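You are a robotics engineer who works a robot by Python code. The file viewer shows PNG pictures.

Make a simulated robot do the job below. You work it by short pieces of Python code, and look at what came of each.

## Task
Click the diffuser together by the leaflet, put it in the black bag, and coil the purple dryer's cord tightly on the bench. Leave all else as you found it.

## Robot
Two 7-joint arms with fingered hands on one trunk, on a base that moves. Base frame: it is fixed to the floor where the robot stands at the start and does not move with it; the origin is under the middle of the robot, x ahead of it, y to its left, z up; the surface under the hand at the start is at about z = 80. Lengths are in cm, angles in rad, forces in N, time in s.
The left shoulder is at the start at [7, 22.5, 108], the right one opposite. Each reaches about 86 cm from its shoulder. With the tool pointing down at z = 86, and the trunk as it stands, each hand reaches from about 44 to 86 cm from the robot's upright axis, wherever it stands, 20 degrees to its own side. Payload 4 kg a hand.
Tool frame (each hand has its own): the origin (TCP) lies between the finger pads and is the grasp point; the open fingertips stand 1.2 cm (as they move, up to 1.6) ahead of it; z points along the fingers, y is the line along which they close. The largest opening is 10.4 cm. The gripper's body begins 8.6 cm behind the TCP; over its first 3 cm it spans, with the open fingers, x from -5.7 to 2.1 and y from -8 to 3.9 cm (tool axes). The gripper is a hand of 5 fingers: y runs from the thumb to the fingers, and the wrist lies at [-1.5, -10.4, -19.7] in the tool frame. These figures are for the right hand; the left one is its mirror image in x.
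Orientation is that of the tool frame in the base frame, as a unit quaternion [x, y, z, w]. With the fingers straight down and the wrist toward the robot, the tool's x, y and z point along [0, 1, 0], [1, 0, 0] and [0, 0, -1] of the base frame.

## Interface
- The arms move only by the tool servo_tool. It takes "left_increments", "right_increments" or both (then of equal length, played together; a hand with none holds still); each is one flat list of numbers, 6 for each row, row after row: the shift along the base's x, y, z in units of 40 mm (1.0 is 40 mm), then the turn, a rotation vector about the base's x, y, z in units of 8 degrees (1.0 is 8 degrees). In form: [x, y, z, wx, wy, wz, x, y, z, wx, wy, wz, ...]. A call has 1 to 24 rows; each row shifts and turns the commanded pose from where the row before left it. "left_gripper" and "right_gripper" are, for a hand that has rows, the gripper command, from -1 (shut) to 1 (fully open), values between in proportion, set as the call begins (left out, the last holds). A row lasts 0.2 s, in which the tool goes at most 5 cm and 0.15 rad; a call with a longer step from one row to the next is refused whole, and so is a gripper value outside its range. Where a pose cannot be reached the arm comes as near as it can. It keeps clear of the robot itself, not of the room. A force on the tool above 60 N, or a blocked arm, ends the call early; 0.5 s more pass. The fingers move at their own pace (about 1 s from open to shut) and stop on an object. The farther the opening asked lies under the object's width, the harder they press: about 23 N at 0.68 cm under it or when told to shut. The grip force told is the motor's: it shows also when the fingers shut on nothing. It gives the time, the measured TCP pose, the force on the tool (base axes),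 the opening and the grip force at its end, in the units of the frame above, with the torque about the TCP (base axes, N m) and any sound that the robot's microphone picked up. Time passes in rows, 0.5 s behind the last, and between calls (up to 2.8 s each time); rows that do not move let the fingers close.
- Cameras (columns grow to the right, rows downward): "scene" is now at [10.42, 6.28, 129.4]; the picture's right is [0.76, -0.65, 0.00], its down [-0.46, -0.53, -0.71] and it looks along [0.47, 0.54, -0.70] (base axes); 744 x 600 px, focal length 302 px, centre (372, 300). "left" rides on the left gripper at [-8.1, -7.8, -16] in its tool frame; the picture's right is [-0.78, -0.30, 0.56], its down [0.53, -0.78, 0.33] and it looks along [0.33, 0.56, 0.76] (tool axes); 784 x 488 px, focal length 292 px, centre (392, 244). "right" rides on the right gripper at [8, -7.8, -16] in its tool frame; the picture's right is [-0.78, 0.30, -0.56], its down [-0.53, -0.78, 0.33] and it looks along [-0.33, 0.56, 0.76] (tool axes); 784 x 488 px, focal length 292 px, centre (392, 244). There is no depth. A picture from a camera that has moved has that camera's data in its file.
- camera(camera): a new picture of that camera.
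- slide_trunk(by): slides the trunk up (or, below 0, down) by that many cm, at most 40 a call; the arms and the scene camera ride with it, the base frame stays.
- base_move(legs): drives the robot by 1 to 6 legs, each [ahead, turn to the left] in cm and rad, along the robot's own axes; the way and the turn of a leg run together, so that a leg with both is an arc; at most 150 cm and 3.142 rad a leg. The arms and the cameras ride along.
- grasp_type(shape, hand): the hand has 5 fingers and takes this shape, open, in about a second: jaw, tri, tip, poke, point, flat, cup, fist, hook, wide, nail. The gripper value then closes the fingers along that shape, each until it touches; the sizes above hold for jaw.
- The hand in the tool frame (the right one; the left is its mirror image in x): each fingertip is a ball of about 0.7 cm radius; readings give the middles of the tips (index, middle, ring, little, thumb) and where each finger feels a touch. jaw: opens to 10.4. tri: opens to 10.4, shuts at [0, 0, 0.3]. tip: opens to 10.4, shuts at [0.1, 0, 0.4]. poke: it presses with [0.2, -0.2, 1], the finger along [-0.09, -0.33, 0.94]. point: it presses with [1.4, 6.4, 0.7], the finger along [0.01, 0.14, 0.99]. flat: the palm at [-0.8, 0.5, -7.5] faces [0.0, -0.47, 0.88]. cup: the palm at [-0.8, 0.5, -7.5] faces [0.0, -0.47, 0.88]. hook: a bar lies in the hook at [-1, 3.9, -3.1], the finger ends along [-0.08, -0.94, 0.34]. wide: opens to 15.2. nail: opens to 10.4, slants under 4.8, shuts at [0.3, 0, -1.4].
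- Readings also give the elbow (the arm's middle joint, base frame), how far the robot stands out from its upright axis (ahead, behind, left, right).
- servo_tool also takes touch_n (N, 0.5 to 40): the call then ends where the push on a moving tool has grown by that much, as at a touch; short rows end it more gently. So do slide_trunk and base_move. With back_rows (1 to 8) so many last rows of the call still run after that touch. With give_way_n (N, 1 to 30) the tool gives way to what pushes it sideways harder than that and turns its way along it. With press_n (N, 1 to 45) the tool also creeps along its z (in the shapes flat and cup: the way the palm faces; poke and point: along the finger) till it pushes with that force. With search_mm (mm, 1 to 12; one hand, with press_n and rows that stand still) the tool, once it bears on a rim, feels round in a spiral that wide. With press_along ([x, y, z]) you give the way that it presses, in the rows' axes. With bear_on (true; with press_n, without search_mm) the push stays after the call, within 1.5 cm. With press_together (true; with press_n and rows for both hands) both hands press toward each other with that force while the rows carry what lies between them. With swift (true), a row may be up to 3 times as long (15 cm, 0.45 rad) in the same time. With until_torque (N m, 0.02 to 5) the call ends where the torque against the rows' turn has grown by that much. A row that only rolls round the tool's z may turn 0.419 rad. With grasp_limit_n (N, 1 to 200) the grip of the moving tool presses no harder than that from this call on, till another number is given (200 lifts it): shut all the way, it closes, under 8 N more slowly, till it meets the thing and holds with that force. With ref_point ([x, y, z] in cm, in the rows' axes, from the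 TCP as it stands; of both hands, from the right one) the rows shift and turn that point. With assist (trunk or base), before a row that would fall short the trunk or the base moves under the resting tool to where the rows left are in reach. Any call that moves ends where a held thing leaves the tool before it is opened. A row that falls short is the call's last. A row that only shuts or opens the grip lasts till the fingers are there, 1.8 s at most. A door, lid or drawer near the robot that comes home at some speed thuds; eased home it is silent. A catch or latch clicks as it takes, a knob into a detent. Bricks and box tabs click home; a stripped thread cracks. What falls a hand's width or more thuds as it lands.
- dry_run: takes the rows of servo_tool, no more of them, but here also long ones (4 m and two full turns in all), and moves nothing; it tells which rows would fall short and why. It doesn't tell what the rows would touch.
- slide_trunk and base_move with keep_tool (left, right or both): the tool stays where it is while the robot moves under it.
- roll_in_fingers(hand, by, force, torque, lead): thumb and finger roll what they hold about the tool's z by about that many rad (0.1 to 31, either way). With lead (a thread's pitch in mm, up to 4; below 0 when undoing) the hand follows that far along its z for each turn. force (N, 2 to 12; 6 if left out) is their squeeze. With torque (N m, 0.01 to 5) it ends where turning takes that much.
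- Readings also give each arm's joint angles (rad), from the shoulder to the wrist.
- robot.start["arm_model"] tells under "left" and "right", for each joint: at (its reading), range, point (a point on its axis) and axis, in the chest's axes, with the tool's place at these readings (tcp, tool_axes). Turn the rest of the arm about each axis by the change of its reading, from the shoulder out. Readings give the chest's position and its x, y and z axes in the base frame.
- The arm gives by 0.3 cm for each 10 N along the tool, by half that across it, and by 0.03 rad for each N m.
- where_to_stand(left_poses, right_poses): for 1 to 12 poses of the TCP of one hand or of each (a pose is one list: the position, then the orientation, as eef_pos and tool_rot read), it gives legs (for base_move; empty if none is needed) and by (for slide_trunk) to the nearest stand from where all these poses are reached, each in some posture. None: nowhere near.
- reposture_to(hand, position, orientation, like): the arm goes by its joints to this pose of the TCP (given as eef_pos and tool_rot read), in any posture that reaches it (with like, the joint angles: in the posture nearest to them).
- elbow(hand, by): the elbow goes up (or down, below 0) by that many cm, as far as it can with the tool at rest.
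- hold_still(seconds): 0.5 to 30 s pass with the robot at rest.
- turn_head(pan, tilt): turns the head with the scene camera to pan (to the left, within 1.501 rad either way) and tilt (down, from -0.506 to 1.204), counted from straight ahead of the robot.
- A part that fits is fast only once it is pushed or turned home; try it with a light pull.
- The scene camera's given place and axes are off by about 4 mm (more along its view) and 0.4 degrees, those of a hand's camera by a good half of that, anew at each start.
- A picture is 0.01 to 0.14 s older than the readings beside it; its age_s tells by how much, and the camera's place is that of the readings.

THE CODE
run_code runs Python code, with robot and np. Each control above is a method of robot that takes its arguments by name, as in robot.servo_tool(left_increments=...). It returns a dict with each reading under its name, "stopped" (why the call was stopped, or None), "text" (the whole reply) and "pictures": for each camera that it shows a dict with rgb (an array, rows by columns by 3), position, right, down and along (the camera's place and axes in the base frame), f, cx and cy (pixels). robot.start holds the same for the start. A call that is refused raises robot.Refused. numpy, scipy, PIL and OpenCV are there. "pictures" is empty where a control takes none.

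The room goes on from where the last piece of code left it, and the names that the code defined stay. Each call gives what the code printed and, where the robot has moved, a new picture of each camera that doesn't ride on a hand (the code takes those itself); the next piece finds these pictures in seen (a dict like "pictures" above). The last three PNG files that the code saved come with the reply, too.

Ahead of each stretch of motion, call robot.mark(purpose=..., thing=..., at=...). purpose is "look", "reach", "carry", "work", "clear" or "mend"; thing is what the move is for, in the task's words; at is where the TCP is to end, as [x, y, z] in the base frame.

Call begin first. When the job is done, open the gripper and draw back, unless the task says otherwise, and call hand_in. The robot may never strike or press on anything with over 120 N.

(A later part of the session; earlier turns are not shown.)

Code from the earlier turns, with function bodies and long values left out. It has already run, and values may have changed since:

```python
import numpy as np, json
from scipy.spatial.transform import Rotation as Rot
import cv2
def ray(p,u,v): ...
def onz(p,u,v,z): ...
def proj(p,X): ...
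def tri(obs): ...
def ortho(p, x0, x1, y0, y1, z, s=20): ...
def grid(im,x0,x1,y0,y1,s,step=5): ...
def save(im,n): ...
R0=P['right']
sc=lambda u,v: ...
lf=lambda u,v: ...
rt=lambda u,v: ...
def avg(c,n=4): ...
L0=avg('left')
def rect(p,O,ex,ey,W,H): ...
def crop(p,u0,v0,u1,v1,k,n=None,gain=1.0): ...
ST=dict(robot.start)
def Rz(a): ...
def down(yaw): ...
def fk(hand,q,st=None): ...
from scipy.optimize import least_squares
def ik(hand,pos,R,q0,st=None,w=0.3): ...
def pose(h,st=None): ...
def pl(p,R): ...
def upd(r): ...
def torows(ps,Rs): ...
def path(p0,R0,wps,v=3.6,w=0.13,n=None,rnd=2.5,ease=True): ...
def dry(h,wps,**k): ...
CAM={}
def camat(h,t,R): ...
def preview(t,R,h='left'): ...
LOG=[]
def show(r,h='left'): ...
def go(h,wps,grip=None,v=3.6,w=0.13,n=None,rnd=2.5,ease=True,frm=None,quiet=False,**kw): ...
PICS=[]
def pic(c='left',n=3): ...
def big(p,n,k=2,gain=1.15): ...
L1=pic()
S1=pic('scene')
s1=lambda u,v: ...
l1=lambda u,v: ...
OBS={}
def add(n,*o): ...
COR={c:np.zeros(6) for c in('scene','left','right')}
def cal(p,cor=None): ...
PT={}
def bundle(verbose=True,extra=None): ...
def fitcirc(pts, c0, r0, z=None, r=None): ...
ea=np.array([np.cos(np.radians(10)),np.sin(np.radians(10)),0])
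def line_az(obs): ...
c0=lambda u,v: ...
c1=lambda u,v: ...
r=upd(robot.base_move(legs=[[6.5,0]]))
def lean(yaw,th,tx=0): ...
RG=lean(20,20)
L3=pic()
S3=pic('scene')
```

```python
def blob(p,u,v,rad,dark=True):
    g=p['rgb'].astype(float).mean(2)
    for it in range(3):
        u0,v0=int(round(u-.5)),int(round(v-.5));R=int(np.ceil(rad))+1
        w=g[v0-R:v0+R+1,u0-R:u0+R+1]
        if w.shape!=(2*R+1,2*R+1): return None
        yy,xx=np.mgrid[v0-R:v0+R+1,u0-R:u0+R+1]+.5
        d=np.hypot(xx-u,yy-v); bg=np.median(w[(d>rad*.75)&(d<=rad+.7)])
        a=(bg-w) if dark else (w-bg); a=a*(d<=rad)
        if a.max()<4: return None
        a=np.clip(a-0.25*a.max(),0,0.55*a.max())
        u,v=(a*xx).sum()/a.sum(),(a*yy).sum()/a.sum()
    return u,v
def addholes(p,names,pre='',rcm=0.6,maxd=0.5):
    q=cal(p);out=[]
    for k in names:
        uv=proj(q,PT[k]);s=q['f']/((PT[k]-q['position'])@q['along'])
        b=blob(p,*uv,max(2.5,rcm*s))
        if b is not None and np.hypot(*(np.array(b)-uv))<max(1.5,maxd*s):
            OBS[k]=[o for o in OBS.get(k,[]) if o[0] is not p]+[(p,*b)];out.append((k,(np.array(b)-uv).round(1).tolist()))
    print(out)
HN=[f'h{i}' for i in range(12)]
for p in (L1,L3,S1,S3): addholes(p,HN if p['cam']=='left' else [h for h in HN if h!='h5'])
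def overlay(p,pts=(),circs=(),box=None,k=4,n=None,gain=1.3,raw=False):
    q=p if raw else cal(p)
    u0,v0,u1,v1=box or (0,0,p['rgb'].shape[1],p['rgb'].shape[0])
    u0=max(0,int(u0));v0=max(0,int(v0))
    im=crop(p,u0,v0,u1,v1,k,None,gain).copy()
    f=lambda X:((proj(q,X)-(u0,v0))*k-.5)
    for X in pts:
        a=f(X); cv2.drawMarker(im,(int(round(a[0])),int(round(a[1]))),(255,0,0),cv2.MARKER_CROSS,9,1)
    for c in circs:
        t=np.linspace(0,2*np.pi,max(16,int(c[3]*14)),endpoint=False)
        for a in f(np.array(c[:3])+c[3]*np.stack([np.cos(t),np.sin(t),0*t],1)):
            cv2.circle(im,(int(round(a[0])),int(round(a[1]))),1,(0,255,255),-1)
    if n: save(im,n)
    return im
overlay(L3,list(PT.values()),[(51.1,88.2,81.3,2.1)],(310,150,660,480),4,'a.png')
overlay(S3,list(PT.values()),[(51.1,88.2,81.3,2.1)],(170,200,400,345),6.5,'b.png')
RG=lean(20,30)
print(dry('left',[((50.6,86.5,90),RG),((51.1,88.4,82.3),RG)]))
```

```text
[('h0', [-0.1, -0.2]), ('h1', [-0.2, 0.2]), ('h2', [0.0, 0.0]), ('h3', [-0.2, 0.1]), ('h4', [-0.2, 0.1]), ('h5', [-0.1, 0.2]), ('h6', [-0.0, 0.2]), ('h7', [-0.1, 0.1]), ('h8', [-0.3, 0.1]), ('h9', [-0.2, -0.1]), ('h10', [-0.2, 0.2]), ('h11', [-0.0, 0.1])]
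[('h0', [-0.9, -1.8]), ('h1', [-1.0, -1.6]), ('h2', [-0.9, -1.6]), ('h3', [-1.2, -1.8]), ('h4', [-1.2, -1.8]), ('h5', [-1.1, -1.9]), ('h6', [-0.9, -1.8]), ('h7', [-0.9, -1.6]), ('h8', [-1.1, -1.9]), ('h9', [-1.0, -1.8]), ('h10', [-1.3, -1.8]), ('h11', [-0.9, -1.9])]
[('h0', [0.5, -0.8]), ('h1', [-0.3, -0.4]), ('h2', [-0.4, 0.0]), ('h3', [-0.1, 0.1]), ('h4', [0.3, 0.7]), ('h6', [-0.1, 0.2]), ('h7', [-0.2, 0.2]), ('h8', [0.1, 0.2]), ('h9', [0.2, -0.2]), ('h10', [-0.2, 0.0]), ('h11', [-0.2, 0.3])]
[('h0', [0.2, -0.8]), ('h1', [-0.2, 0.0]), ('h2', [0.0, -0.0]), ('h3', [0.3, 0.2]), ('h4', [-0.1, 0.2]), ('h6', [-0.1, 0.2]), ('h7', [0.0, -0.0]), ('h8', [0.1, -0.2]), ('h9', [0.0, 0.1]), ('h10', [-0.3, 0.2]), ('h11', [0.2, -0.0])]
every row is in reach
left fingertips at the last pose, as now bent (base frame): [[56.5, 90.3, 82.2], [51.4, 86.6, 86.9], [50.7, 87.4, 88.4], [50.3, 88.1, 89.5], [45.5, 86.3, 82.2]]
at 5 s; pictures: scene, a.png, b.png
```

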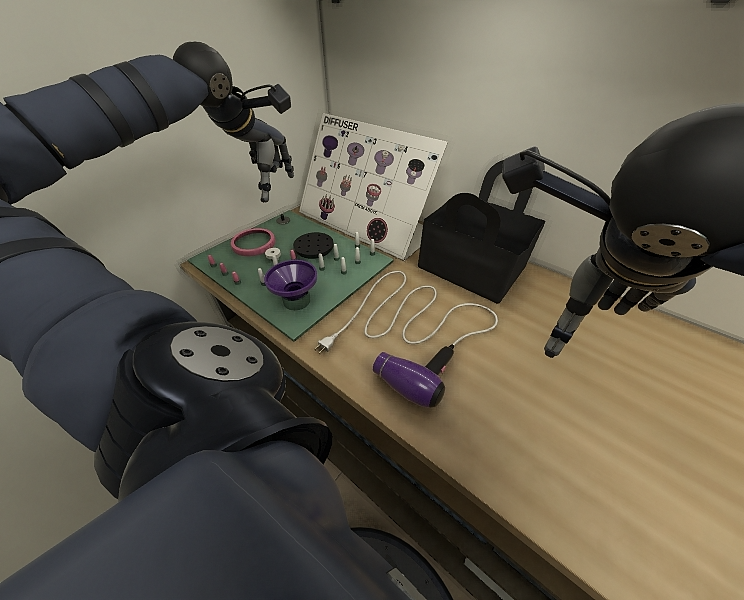

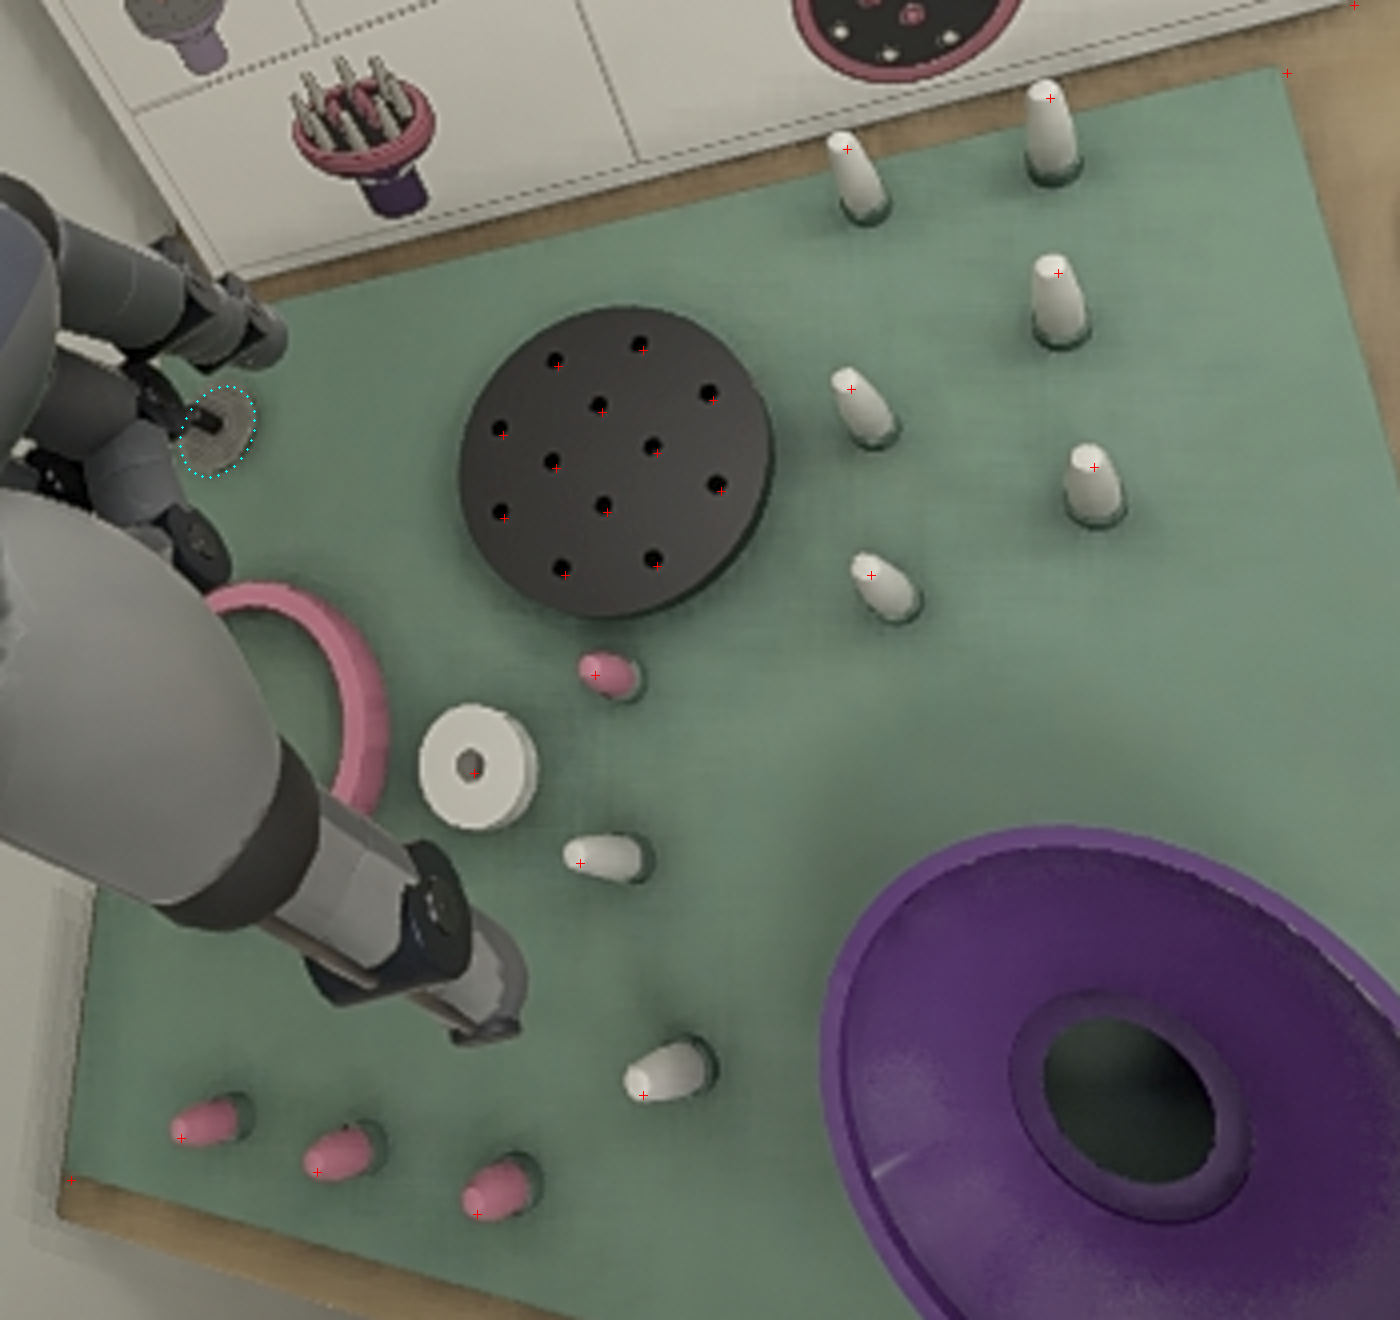

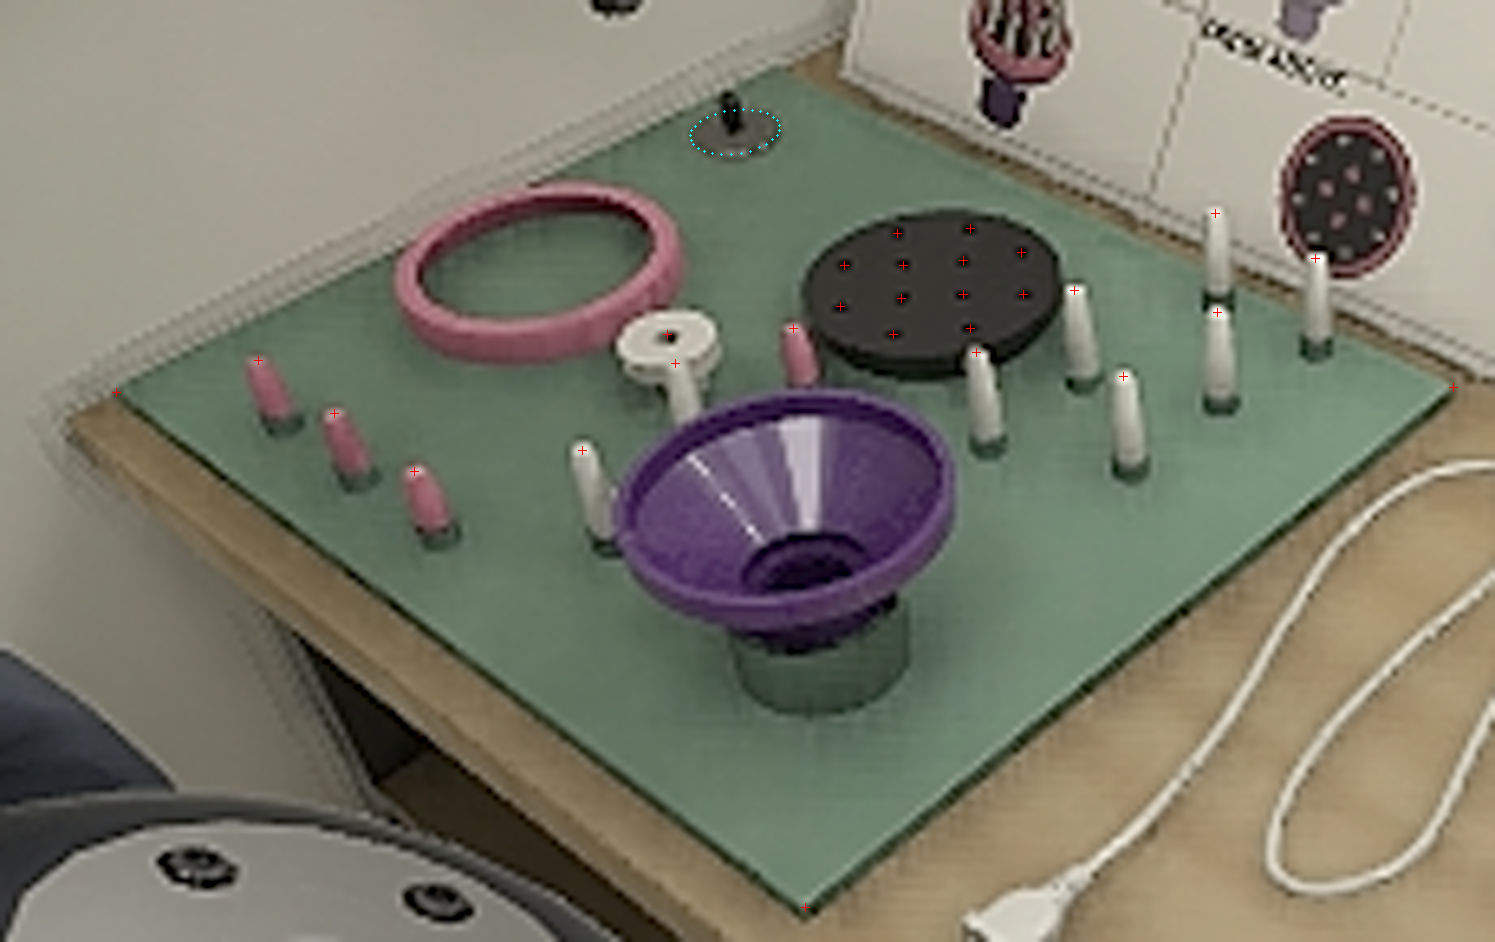

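```python
gv=lambda w: float(np.clip(w/10.4*2-1,-1,1))
robot.mark(purpose='reach',thing='diffuser grille (step 2)',at=[51,87.3,87.5])
r=go('left',[((47.5,78,96),None),((51.0,87.3,87.5),RG)],grip=gv(2.6),rnd=6,w=0.12)
print(r['left_fingertips'],r['left_joint angles'],r['chest position'])
L4=pic();big(L4,'a.png')
overlay(L4,list(PT.values()),[(51.1,88.2,81.3,2.1)],(330,220,490,380),7,'b.png')
```

```text
t=7.5 stop=None pos=[51.03, 87.25, 87.64] F=[-0.8, -0.3, 0.1] M=[0.0, -0.02, -0.01] w=2.42 gf=0.0 rpy [30.32  0.18 19.87]
   | left joints allow a turn about the tool's z of: [0.175, -1.571]
[[0.03, 2.01, 0.39], [0.92, -0.32, -4.66], [2.51, -0.7, -5.52], [3.68, -0.79, -6.24], [0.02, -2.16, 0.27]] [0.899, 1.323, -0.607, 0.716, 1.009, -0.871, -0.454] [6.47, -0.02, 107.98]
at 8 s; pictures: scene, a.png, b.png
```

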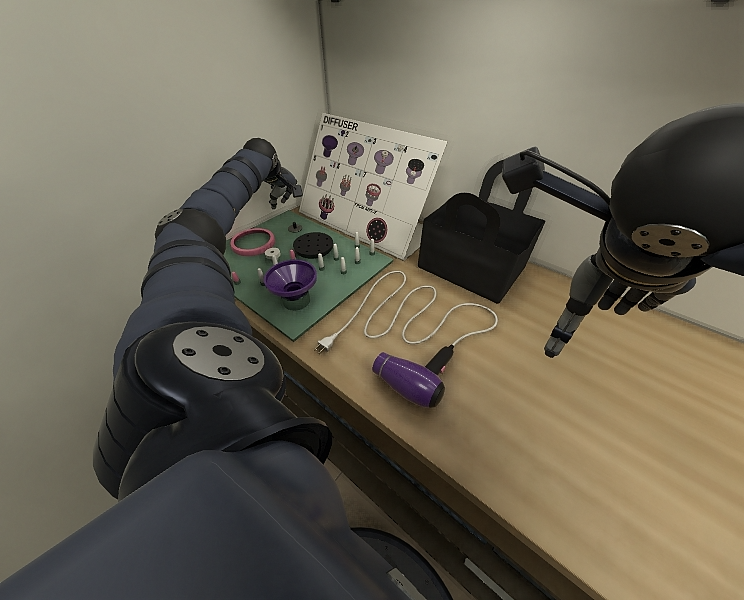

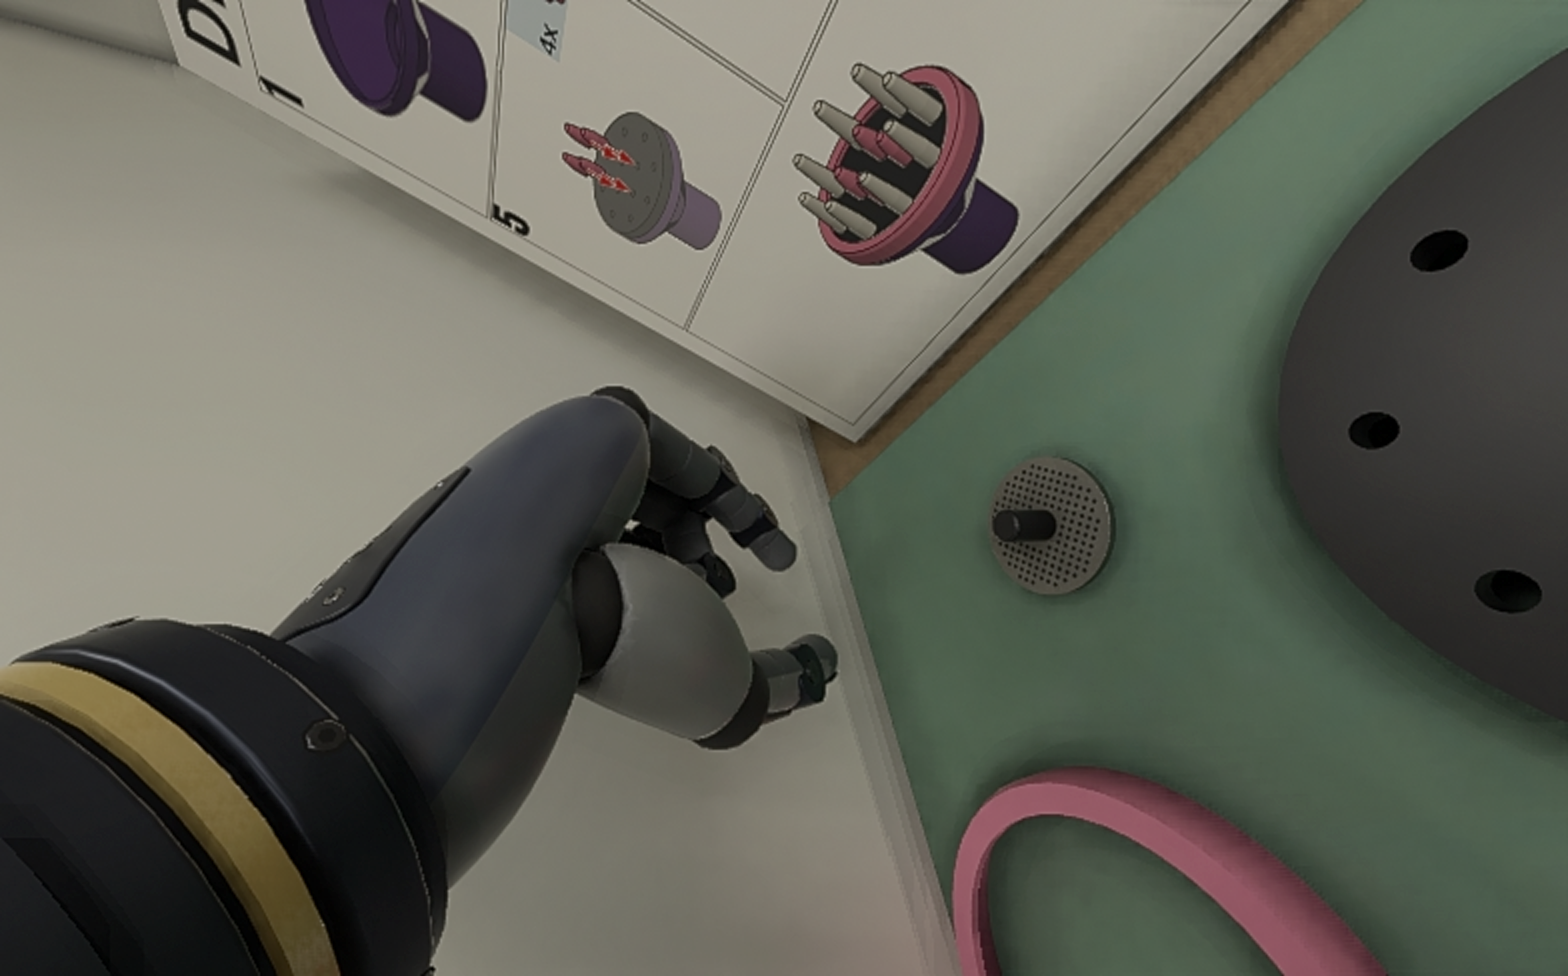

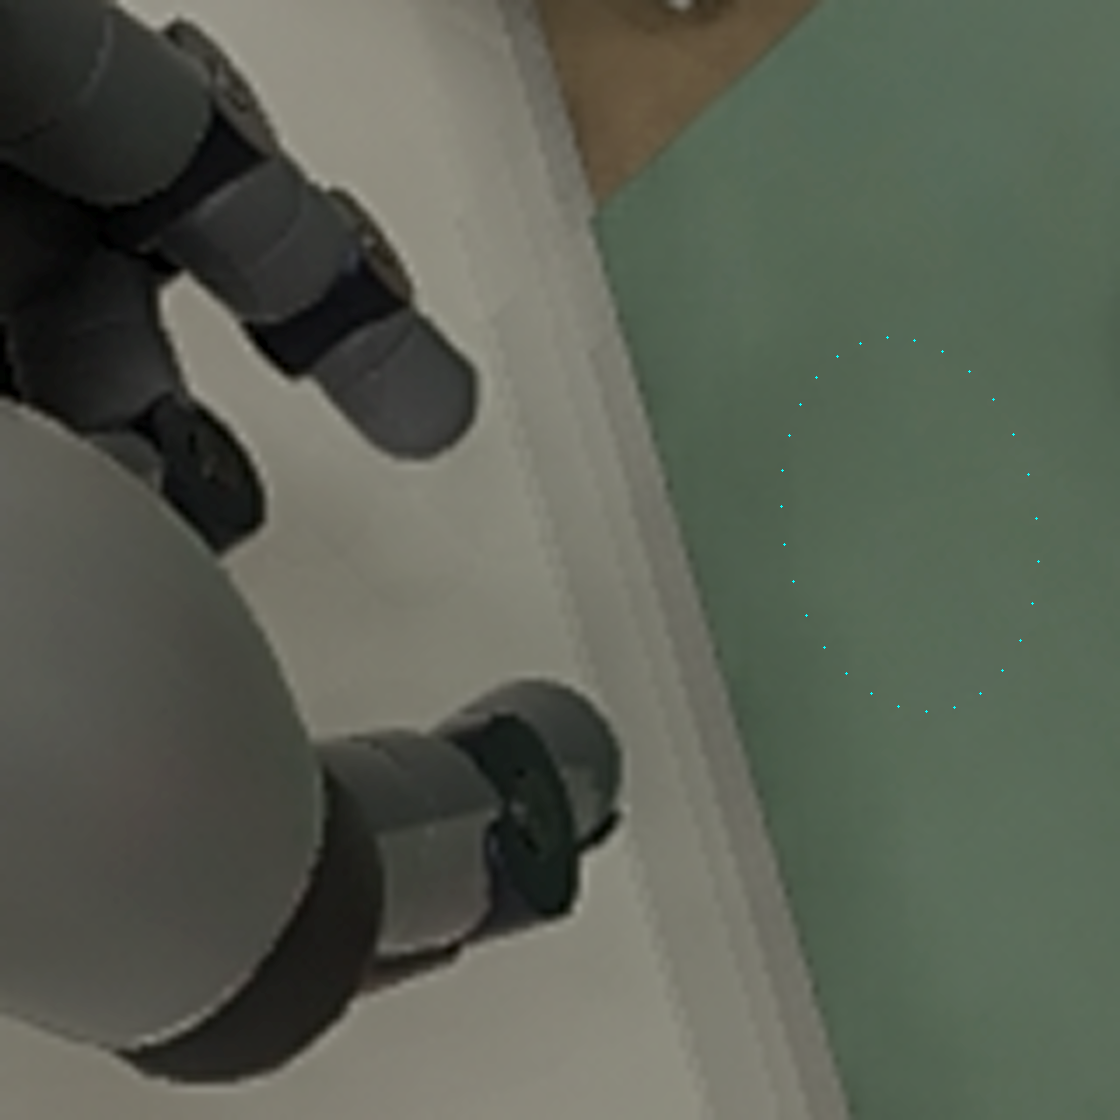

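```python
print(LOG[-1])
S4=pic('scene')
overlay(S4,list(PT.values()),[(51.1,88.2,81.3,2.1)],(170,160,400,345),6.5,'a.png')
d=np.abs(S4['rgb'].astype(int)-S3['rgb'].astype(int)).max(2)
save(cv2.resize(np.clip(d*4,0,255).astype(np.uint8),None,fx=2,fy=2),'b.png')
overlay(L4,list(PT.values()),[],(470,200,600,320),9,'c.png',gain=1.6)
```

```text
time_s: 7.5
left_eef_pos: [51.03, 87.25, 87.64]
left_tool_rot: [0.555, 0.79, 0.149, -0.215]
left_wrist_force: [-0.8, -0.3, 0.1]
left_moment: [0.0, -0.02, -0.01]
left_gripper_width: 2.42
left_finger_force: 0.0
left_shape: tip
left_fingertips: [[0.03, 2.01, 0.39], [0.92, -0.32, -4.66], [2.51, -0.7, -5.52], [3.68, -0.79, -6.24], [0.02, -2.16, 0.27]]
left_joint angles: [0.899, 1.323, -0.607, 0.716, 1.009, -0.871, -0.454]
left_elbow: [21.87, 54.15, 103.65]
right_eef_pos: [49.99, 7.66, 103.13]
right_tool_rot: [0.707, 0.707, 0.001, 0.0]
right_wrist_force: [-0.2, -0.1, 0.6]
right_moment: [-0.01, 0.01, 0.0]
right_gripper_width: 10.38
right_finger_force: 0.0
right_shape: jaw
right_fingertips: [[0.53, 5.79, 0.33], [-1.09, 5.98, 0.41], [-2.74, 5.92, 0.01], [-4.3, 5.69, -1.87], [0.05, -5.93, 0.18]]
right_joint angles: [1.976, 0.124, -1.461, 1.862, -1.778, 1.712, -1.433]
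right_elbow: [43.91, -24.59, 121.28]
left joints allow a turn about the tool's z of: [0.175, -1.571]
trunk travel left (down, up): [-57.5, 36.5]
robot x, y, heading: [6.44, 0.47, 0.001]
stands out: [51.1, 27.0, 90.7, 30.8]
chest position: [6.47, -0.02, 107.98]
chest axes: [[1.0, 0.0002, -0.0001], [-0.0002, 1.0, -0.0002], [0.0001, 0.0002, 1.0]]
head pan, tilt: [0.859, 0.775]
at 8 s; pictures: a.png, b.png, c.png
```

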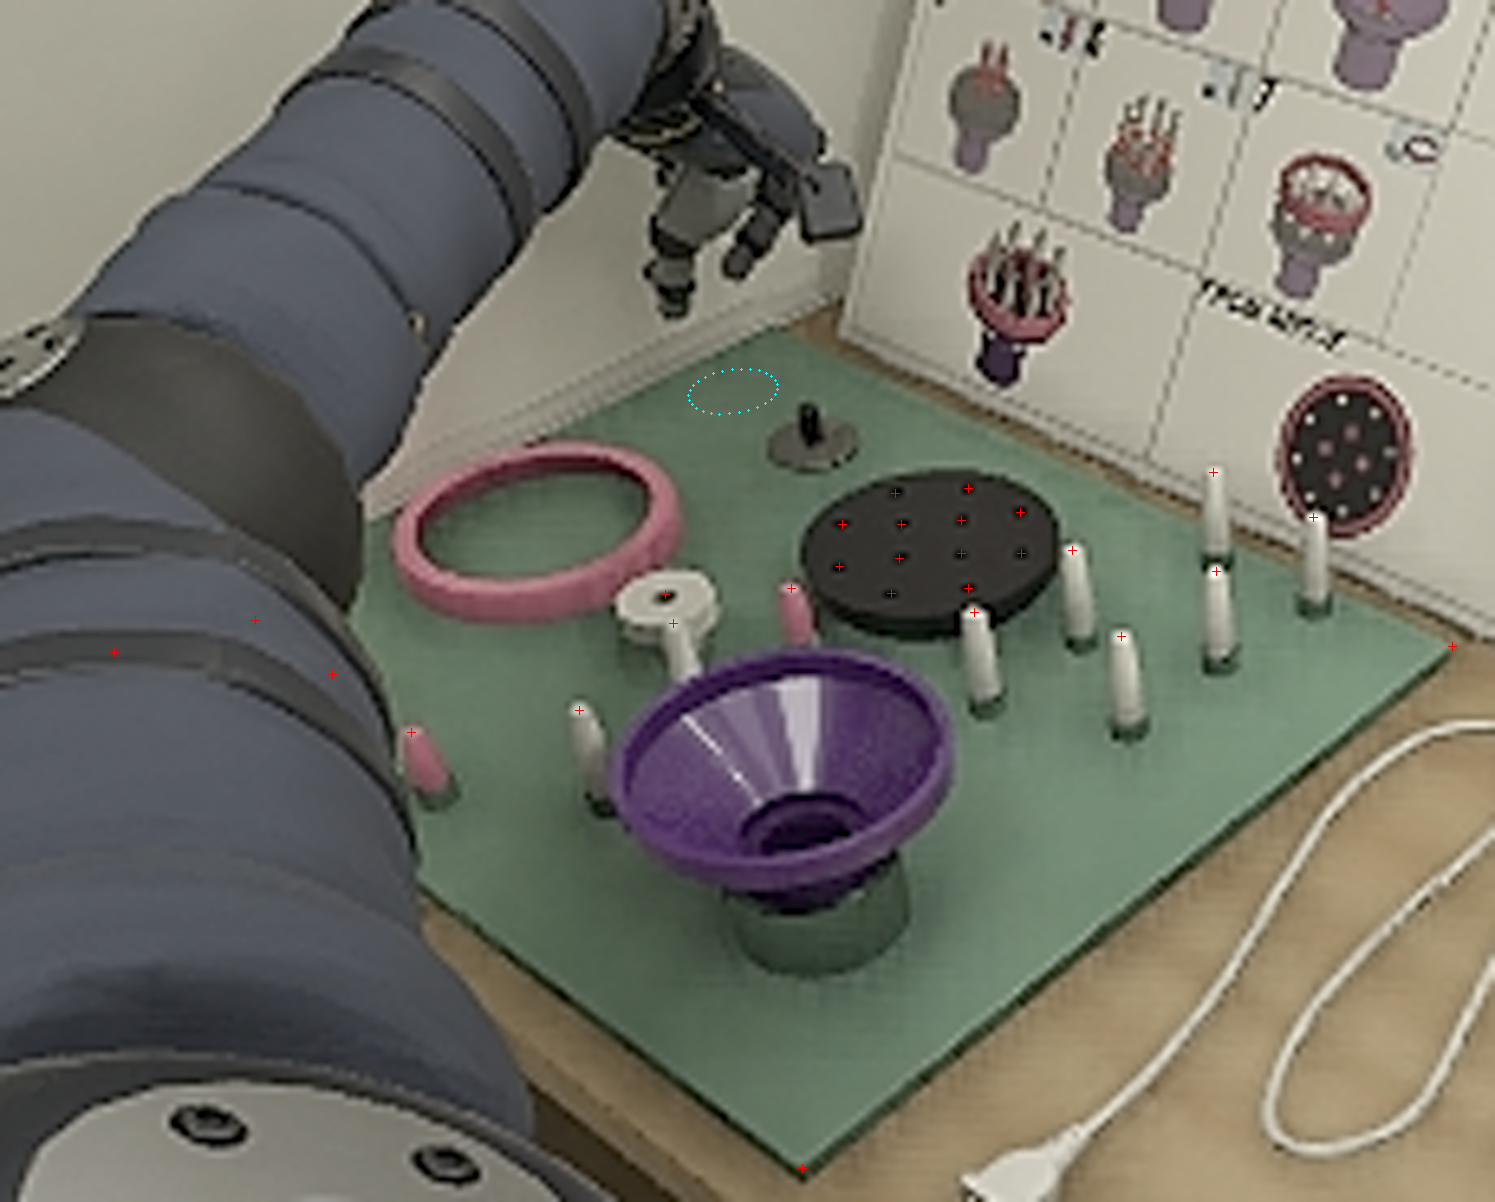

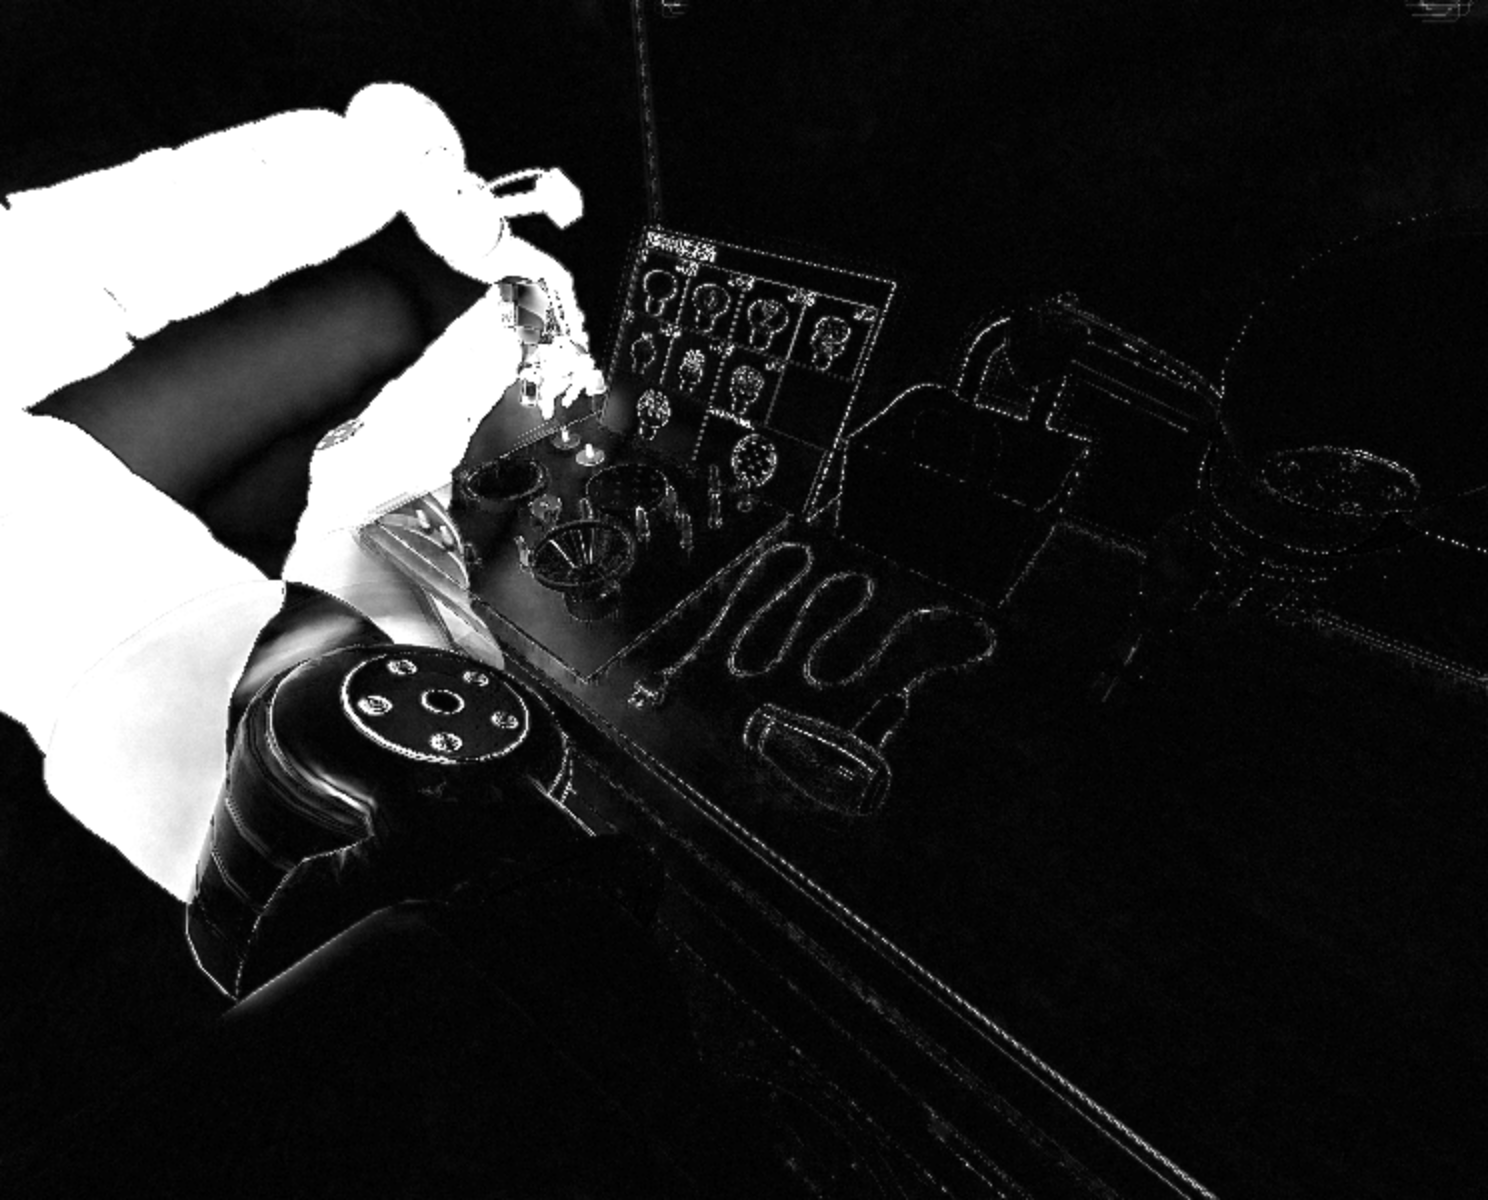

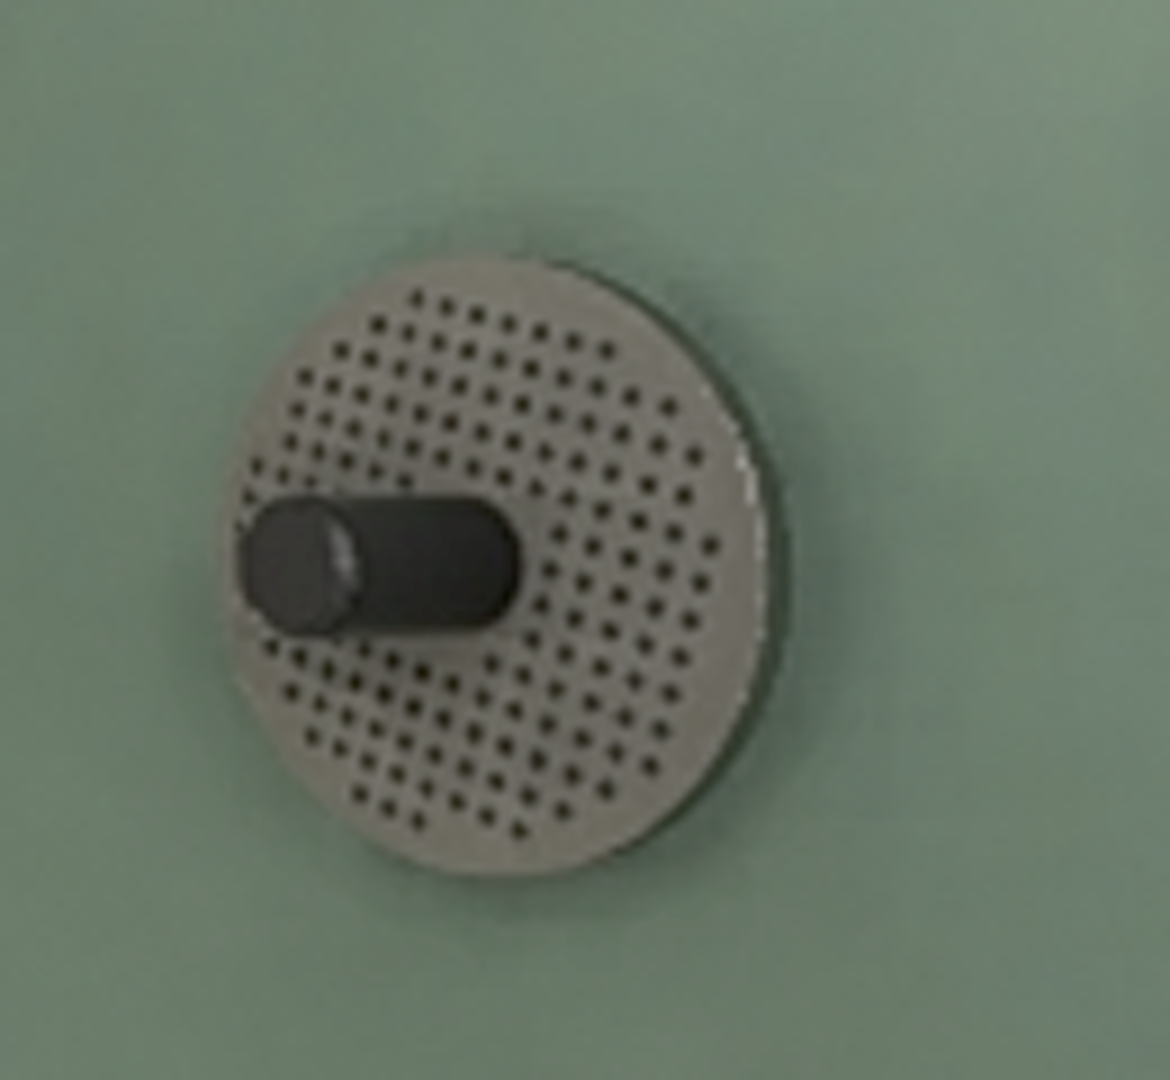

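```python
import inspect
def bundle(verbose=True,extra=None,sig=(.05,.05,.05,.11,.11,.11)):
    names=[k for k in OBS if len(OBS[k])>=2]
    X0=np.array([PT[k] if k in PT else tri([(cal(p),u,v) for p,u,v in OBS[k]])[0] for k in names])
    cams=list(COR)
    pics={id(p):p for k in names for p,u,v in OBS[k]}
    pid=list(pics)
    by={i:([],[]) for i in pid}
    for j,k in enumerate(names):
        for p,u,v in OBS[k]: by[id(p)][0].append(j);by[id(p)][1].append((u,v))
    def unpack(x):
        cor={c:x[6*i:6*i+6] for i,c in enumerate(cams)}
        return cor,x[18:18+6*len(pid)].reshape(-1,6),x[18+6*len(pid):].reshape(-1,3)
    def f(x,det=False):
        cor,D,X=unpack(x); res=[];dd={}
        for j,i in enumerate(pid):
            p=pics[i]; q=cal(p,{p['cam']:cor[p['cam']]+D[j]},own=False)
            e=proj(q,X[by[i][0]])-np.array(by[i][1]); res.append(e.ravel()/0.35)
            if det:
                for jj,ee in zip(by[i][0],e): dd.setdefault(names[jj],[]).append(round(float(np.linalg.norm(ee)),1))
            res.append(D[j]/np.array(sig)*(1.6 if p['cam']=='scene' else 1))
        res+=[cor['scene']/[.4,.4,.6,.4,.4,.4],cor['left']/[.2,.2,.3,.25,.25,.25],cor['right']/[.2,.2,.3,.25,.25,.25]]
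        XX=dict(zip(names,X))
        for g in GROUPS:
            z=np.array([XX[k][2] for k in g if k in XX])
            if len(z): res.append((z-z.mean())/0.03)
        for h,X,uv in TOOLOBS:
            res.append((proj(toolcam(h,cor),X)-uv)/0.8)
        res=np.concatenate(res)
        return (res,dd) if det else res
    x0=np.r_[np.concatenate([COR[c] for c in cams]),np.concatenate([pics[i].get('d',np.zeros(6)) for i in pid]),X0.ravel()]
    s=least_squares(f,x0,loss='soft_l1',f_scale=2,max_nfev=15)
    cor,D,X=unpack(s.x); COR.update({k:v.copy() for k,v in cor.items()}); PT.update(dict(zip(names,X)))
    for j,i in enumerate(pid): pics[i]['d']=D[j].copy()
    dd=f(s.x,True)[1]
    print(COR); print('D',np.abs(D).max(0))
    print('tool obs',[(proj(toolcam(h),X)-uv).round(1).tolist() for h,X,uv in TOOLOBS])
    if verbose:
        for k in names: print(k,PT[k],dd[k])
def cal(p,cor=None,own=True):
    c=(cor or COR)[p['cam']]+(p.get('d',0) if own else 0)
    M=np.array([p['right'],p['down'],p['along']]).T
    U,_,Vt=np.linalg.svd(M);M=U@Vt
    M2=M@Rot.from_rotvec(np.radians(c[3:])).as_matrix()
    q=dict(p);q['position']=np.array(p['position'])+M@c[:3];q['right'],q['down'],q['along']=M2.T
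    return q
# nominal mount, averaged over the pictures so far
ms=[];
for p in PICS:
    if p['cam']=='left':
        t,R=pose('left',p['st']); ms.append((R.inv().apply(p['position']-t),R.inv().as_matrix()@np.array([p['right'],p['down'],p['along']]).T))
print(np.array([m[0] for m in ms]))
CAM['left']=dict(pos=np.mean([m[0] for m in ms],0),M=np.mean([m[1] for m in ms],0))
def toolcam(h,cor=None):
    M=CAM[h]['M'];return cal(dict(position=CAM[h]['pos'],right=M[:,0],down=M[:,1],along=M[:,2],f=292.,cx=392.,cy=244.,cam=h),cor,own=False)
GROUPS=[[f'w{i}' for i in range(1,9)],[f'p{i}' for i in range(1,5)],HN,['matFR','matBR','matFL','matBL']]
TOOLOBS=[]
print('tips predicted',proj(toolcam('left'),np.array(ST['left_fingertips'])[[0,4]]),'seen',np.array([(415,398),(540,762)])/7+(330,220))
l3=lambda u,v:(L3,310+u/4,150+v/4)
for k,uv in dict(w1=(637,1083),w2=(574,857),w3=(865,567),w4=(845,380),w5=(1087,457),w6=(1050,265),w7=(841,141),w8=(1044,91),p4=(591,668),p3=(474,1203),p2=(314,1163),p1=(180,1131),hub=(470,766),matBR=(1278,67)).items(): add(k,l3(*uv))
print([ (k,(2*proj(cal(L4),PT[k])).round(0).tolist()) for k in ('h0','h1','h7')])
addholes(L4,['h0','h1','h7'],rcm=0.7,maxd=0.7)
add('matBL',(L4,330+598/7,220+210/7),(S3,170+778/6.5,200+65/6.5))
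add('leafBL',(L4,857/2,443/2),l1(172,325),l3(226,286))
bundle()
```

```text
[[ -8.14  -7.81 -16.  ]
 [ -8.13  -7.98 -16.09]
 [ -8.08  -7.91 -16.04]
 [ -8.27  -7.81 -15.95]
 [ -8.11  -7.66 -15.94]]
tips predicted [[389.39 274.57]
 [407.93 328.95]] seen [[389.29 276.86]
 [407.14 328.86]]
[('h0', [1415.0, 446.0]), ('h1', [1484.0, 258.0]), ('h7', [1555.0, 614.0])]
[]
{'scene': array([-0.13, -0.03, -0.93, -0.29,  0.23,  0.42]), 'left': array([-0.08, -0.14, -0.29, -0.03,  0.33,  0.06]), 'right': array([-0.05, -0.06,  0.44,  0.09, -0.02, -0.04])}
D [0.05 0.03 0.06 0.1  0.05 0.07]
tool obs []
w1 [32.95 64.87 85.6 ] [0.5, 0.3, 0.2, 0.3]
w2 [37.97 67.38 85.6 ] [0.3, 0.3, 0.4]
w3 [46.96 60.39 85.6 ] [0.2, 0.0, 0.0]
w4 [52.25 61.28 85.6 ] [0.2, 0.1, 0.4, 0.2]
w5 [50.22 55.46 85.6 ] [0.2, 0.1, 0.4, 0.3]
w6 [55.55 56.38 85.6 ] [0.1, 0.2, 0.1]
w7 [59.99 61.97 85.6 ] [0.2, 0.1, 0.2]
w8 [60.91 56.68 85.6 ] [0.2, 0.1, 0.1]
p1 [26.45 80.09 84.32] [0.3, 0.1, 0.1]
p2 [27.38 74.82 84.31] [0.1, 0.1, 0.1]
p3 [28.26 69.49 84.31] [0.1, 0.2, 0.2]
p4 [43.3  68.18 84.31] [0.1, 0.1, 0.1]
hub [39.67 72.09 83.62] [0.5, 0.1, 0.4, 0.1]
matFR [29.5  45.33 80.8 ] [0.4, 0.1, 0.2]
matBR [63.69 51.25 80.81] [0.3, 0.4, 0.3]
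matFL [22.04 87.46 80.81] [0.2, 0.1]
h0 [51.4  73.56 82.69] [0.9, 0.1, 0.3, 0.6]
h1 [53.97 71.81 82.68] [0.5, 0.0, 0.2, 0.1]
h2 [54.57 68.72 82.68] [0.3, 0.1, 0.1, 0.0]
h3 [52.82 66.12 82.67] [0.0, 0.1, 0.0, 0.3]
h4 [49.73 65.51 82.67] [0.7, 0.2, 0.1, 0.2]
h5 [47.13 67.28 82.68] [0.0, 0.0, 0.1]
h6 [46.52 70.37 82.67] [0.1, 0.1, 0.1, 0.1]
h7 [48.29 72.98 82.68] [0.1, 0.1, 0.1, 0.1]
h8 [50.22 71.32 82.68] [0.2, 0.1, 0.1, 0.1]
h9 [52.34 69.88 82.68] [0.3, 0.1, 0.1, 0.1]
h10 [50.9  67.79 82.68] [0.1, 0.1, 0.1, 0.3]
h11 [48.78 69.21 82.67] [0.2, 0.1, 0.1, 0.1]
cordroot [52.7  22.92 80.92] [0.3, 0.7, 0.2]
bagFR [71.11 23.77 80.1 ] [0.1, 0.7, 0.5]
bagFL [66.92 45.25 80.49] [0.1, 0.5, 0.1, 0.2]
leafTL [ 73.67  93.51 106.47] [0.2, 0.3, 0.1]
leafTR [ 80.48  52.16 106.59] [0.2, 0.3]
leafBR [65.82 49.68 80.59] [0.6, 1.5, 0.3]
matBL [56.67 93.52 80.81] [0.2, 0.0]
leafBL [58.28 89.97 81.3 ] [0.4, 0.6, 0.1]
at 8 s; pictures: none, as the robot has not moved
```

```python
for k,uv in dict(h0=(1374,430),h1=(1439,250),h7=(1508,591)).items(): add(k,(L4,uv[0]/2,uv[1]/2))
s4=lambda u,v:(S4,170+u/6.5,160+v/6.5); l4=lambda u,v:(L4,470+u/9,200+v/9)
add('stem',l4(296,566),s4(809,407))
TOOLOBS=[('left',np.array([0.02,-2.16,0.27]),np.array((407.14,328.86)))]
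bundle();bundle(False)
print(PT['stem'],fitcirc([l4(218,560),l4(480,255),l4(766,560),l4(510,877),l4(330,320),l4(700,760),l4(690,370),l4(300,770),s4(767,446),s4(858,440),s4(812,468)],(51,82,81),2))
```

```text
{'scene': array([-0.14,  0.06, -0.97, -0.27,  0.25,  0.4 ]), 'left': array([ 0.  , -0.03, -0.32,  0.1 ,  0.27,  0.04]), 'right': array([-0.03, -0.03,  0.41,  0.08, -0.  , -0.04])}
D [0.06 0.05 0.06 0.08 0.05 0.11]
tool obs [[0.0, 0.2]]
w1 [32.93 64.83 85.55] [0.4, 0.3, 0.2, 0.3]
w2 [37.96 67.34 85.55] [0.3, 0.3, 0.3]
w3 [46.95 60.35 85.55] [0.2, 0.0, 0.0]
w4 [52.25 61.24 85.55] [0.2, 0.1, 0.4, 0.2]
w5 [50.22 55.42 85.56] [0.2, 0.1, 0.4, 0.3]
w6 [55.55 56.34 85.55] [0.1, 0.1, 0.1]
w7 [60.01 61.94 85.55] [0.2, 0.1, 0.2]
w8 [60.92 56.65 85.55] [0.2, 0.1, 0.1]
p1 [26.45 80.06 84.25] [0.3, 0.2, 0.1]
p2 [27.37 74.79 84.25] [0.1, 0.1, 0.1]
p3 [28.25 69.46 84.24] [0.1, 0.2, 0.2]
p4 [43.3  68.16 84.25] [0.1, 0.1, 0.1]
hub [39.67 72.06 83.56] [0.5, 0.2, 0.4, 0.1]
matFR [29.49 45.3  80.73] [0.4, 0.1, 0.1]
matBR [63.73 51.21 80.75] [0.3, 0.4, 0.3]
matFL [22.03 87.43 80.74] [0.2, 0.1]
h0 [51.42 73.57 82.62] [0.9, 0.2, 0.3, 0.6, 0.0]
h1 [54.03 71.8  82.61] [0.5, 0.2, 0.2, 0.3, 0.1]
h2 [54.59 68.71 82.61] [0.3, 0.1, 0.1, 0.1]
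h3 [52.84 66.1  82.6 ] [0.0, 0.1, 0.1, 0.3]
h4 [49.74 65.49 82.6 ] [0.6, 0.1, 0.1, 0.2]
h5 [47.14 67.26 82.61] [0.0, 0.0, 0.1]
h6 [46.52 70.36 82.6 ] [0.1, 0.0, 0.0, 0.1]
h7 [48.31 72.98 82.6 ] [0.1, 0.0, 0.1, 0.1, 0.0]
h8 [50.23 71.31 82.61] [0.2, 0.1, 0.1, 0.1]
h9 [52.36 69.88 82.61] [0.3, 0.1, 0.1, 0.1]
h10 [50.91 67.77 82.61] [0.1, 0.1, 0.1, 0.3]
h11 [48.79 69.19 82.6 ] [0.2, 0.1, 0.1, 0.1]
cordroot [52.68 22.87 80.9 ] [0.4, 0.7, 0.2]
bagFR [71.07 23.7  80.13] [0.1, 0.7, 0.5]
bagFL [66.92 45.21 80.48] [0.1, 0.5, 0.1, 0.2]
leafTL [ 73.72  93.56 106.49] [0.2, 0.4, 0.1]
leafTR [ 80.47  52.12 106.62] [0.2, 0.4]
leafBR [65.82 49.65 80.58] [0.6, 1.5, 0.3]
matBL [56.65 93.54 80.74] [0.2, 0.0]
leafBL [58.29 90.05 81.18] [0.2, 0.7, 0.2]
stem [51.93 81.72 83.09] [0.0, 0.0]
{'scene': array([-0.14,  0.06, -0.97, -0.27,  0.25,  0.4 ]), 'left': array([ 0.  , -0.03, -0.32,  0.1 ,  0.27,  0.04]), 'right': array([-0.03, -0.03,  0.41,  0.08, -0.  , -0.04])}
D [0.06 0.05 0.06 0.08 0.05 0.11]
tool obs [[0.0, 0.2]]
[51.93 81.72 83.09] (array([51.93, 81.95, 81.08,  2.14]), array([ 0.03,  0.08,  0.05, -0.  , -0.01, -0.05,  0.03, -0.04,  0.03, -0.12,  0.01]))
at 8 s; pictures: none, as the robot has not moved
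```

```python
G=np.array([51.93,81.8,82.7]);RG=down(45)
robot.mark(purpose='reach',thing='diffuser grille (step 2)',at=list(G))
r=go('left',[(G+[0,0,3.2],RG),(G,RG)],v=1.8,rnd=1.5)
def tips(h='left',st=None):
    st=st or ST; t,R=pose(h,st); return t+R.apply(np.array(st[h+'_fingertips']))
def toolview(p,box=(340,240,460,360),k=9,n=None,pts=(),circs=(),tp=(),gain=1.5):
    im=overlay(p,pts,circs,box,k,None,gain)
    tc=toolcam(p['cam']);ft=np.array(p['st'][p['cam']+'_fingertips'])
    for X,col in [(ft[0],(0,255,0)),(ft[4],(0,255,0))]+[(np.array(x),(255,255,0)) for x in tp]:
        a=(proj(tc,X)-box[:2])*k-.5; cv2.drawMarker(im,(int(round(a[0])),int(round(a[1]))),col,cv2.MARKER_TILTED_CROSS,10,1)
    if n: save(im,n)
    return im
L5=pic();toolview(L5,n='a.png',pts=[PT['stem']],circs=[(51.93,81.8,81.05,2.12)],tp=[(0,0,-.39),(0,0,.35),(0,0,1.65)]);
```

```text
t=9.9 stop=None pos=[51.96, 81.72, 82.52] F=[-0.3, -0.3, 0.4] M=[0.01, -0.01, 0.0] w=2.43 gf=0.0 rpy [-0.15  0.06 45.18]
   | left joints allow a turn about the tool's z of: [0.349, -1.047]
at 10 s; pictures: scene, a.png
```

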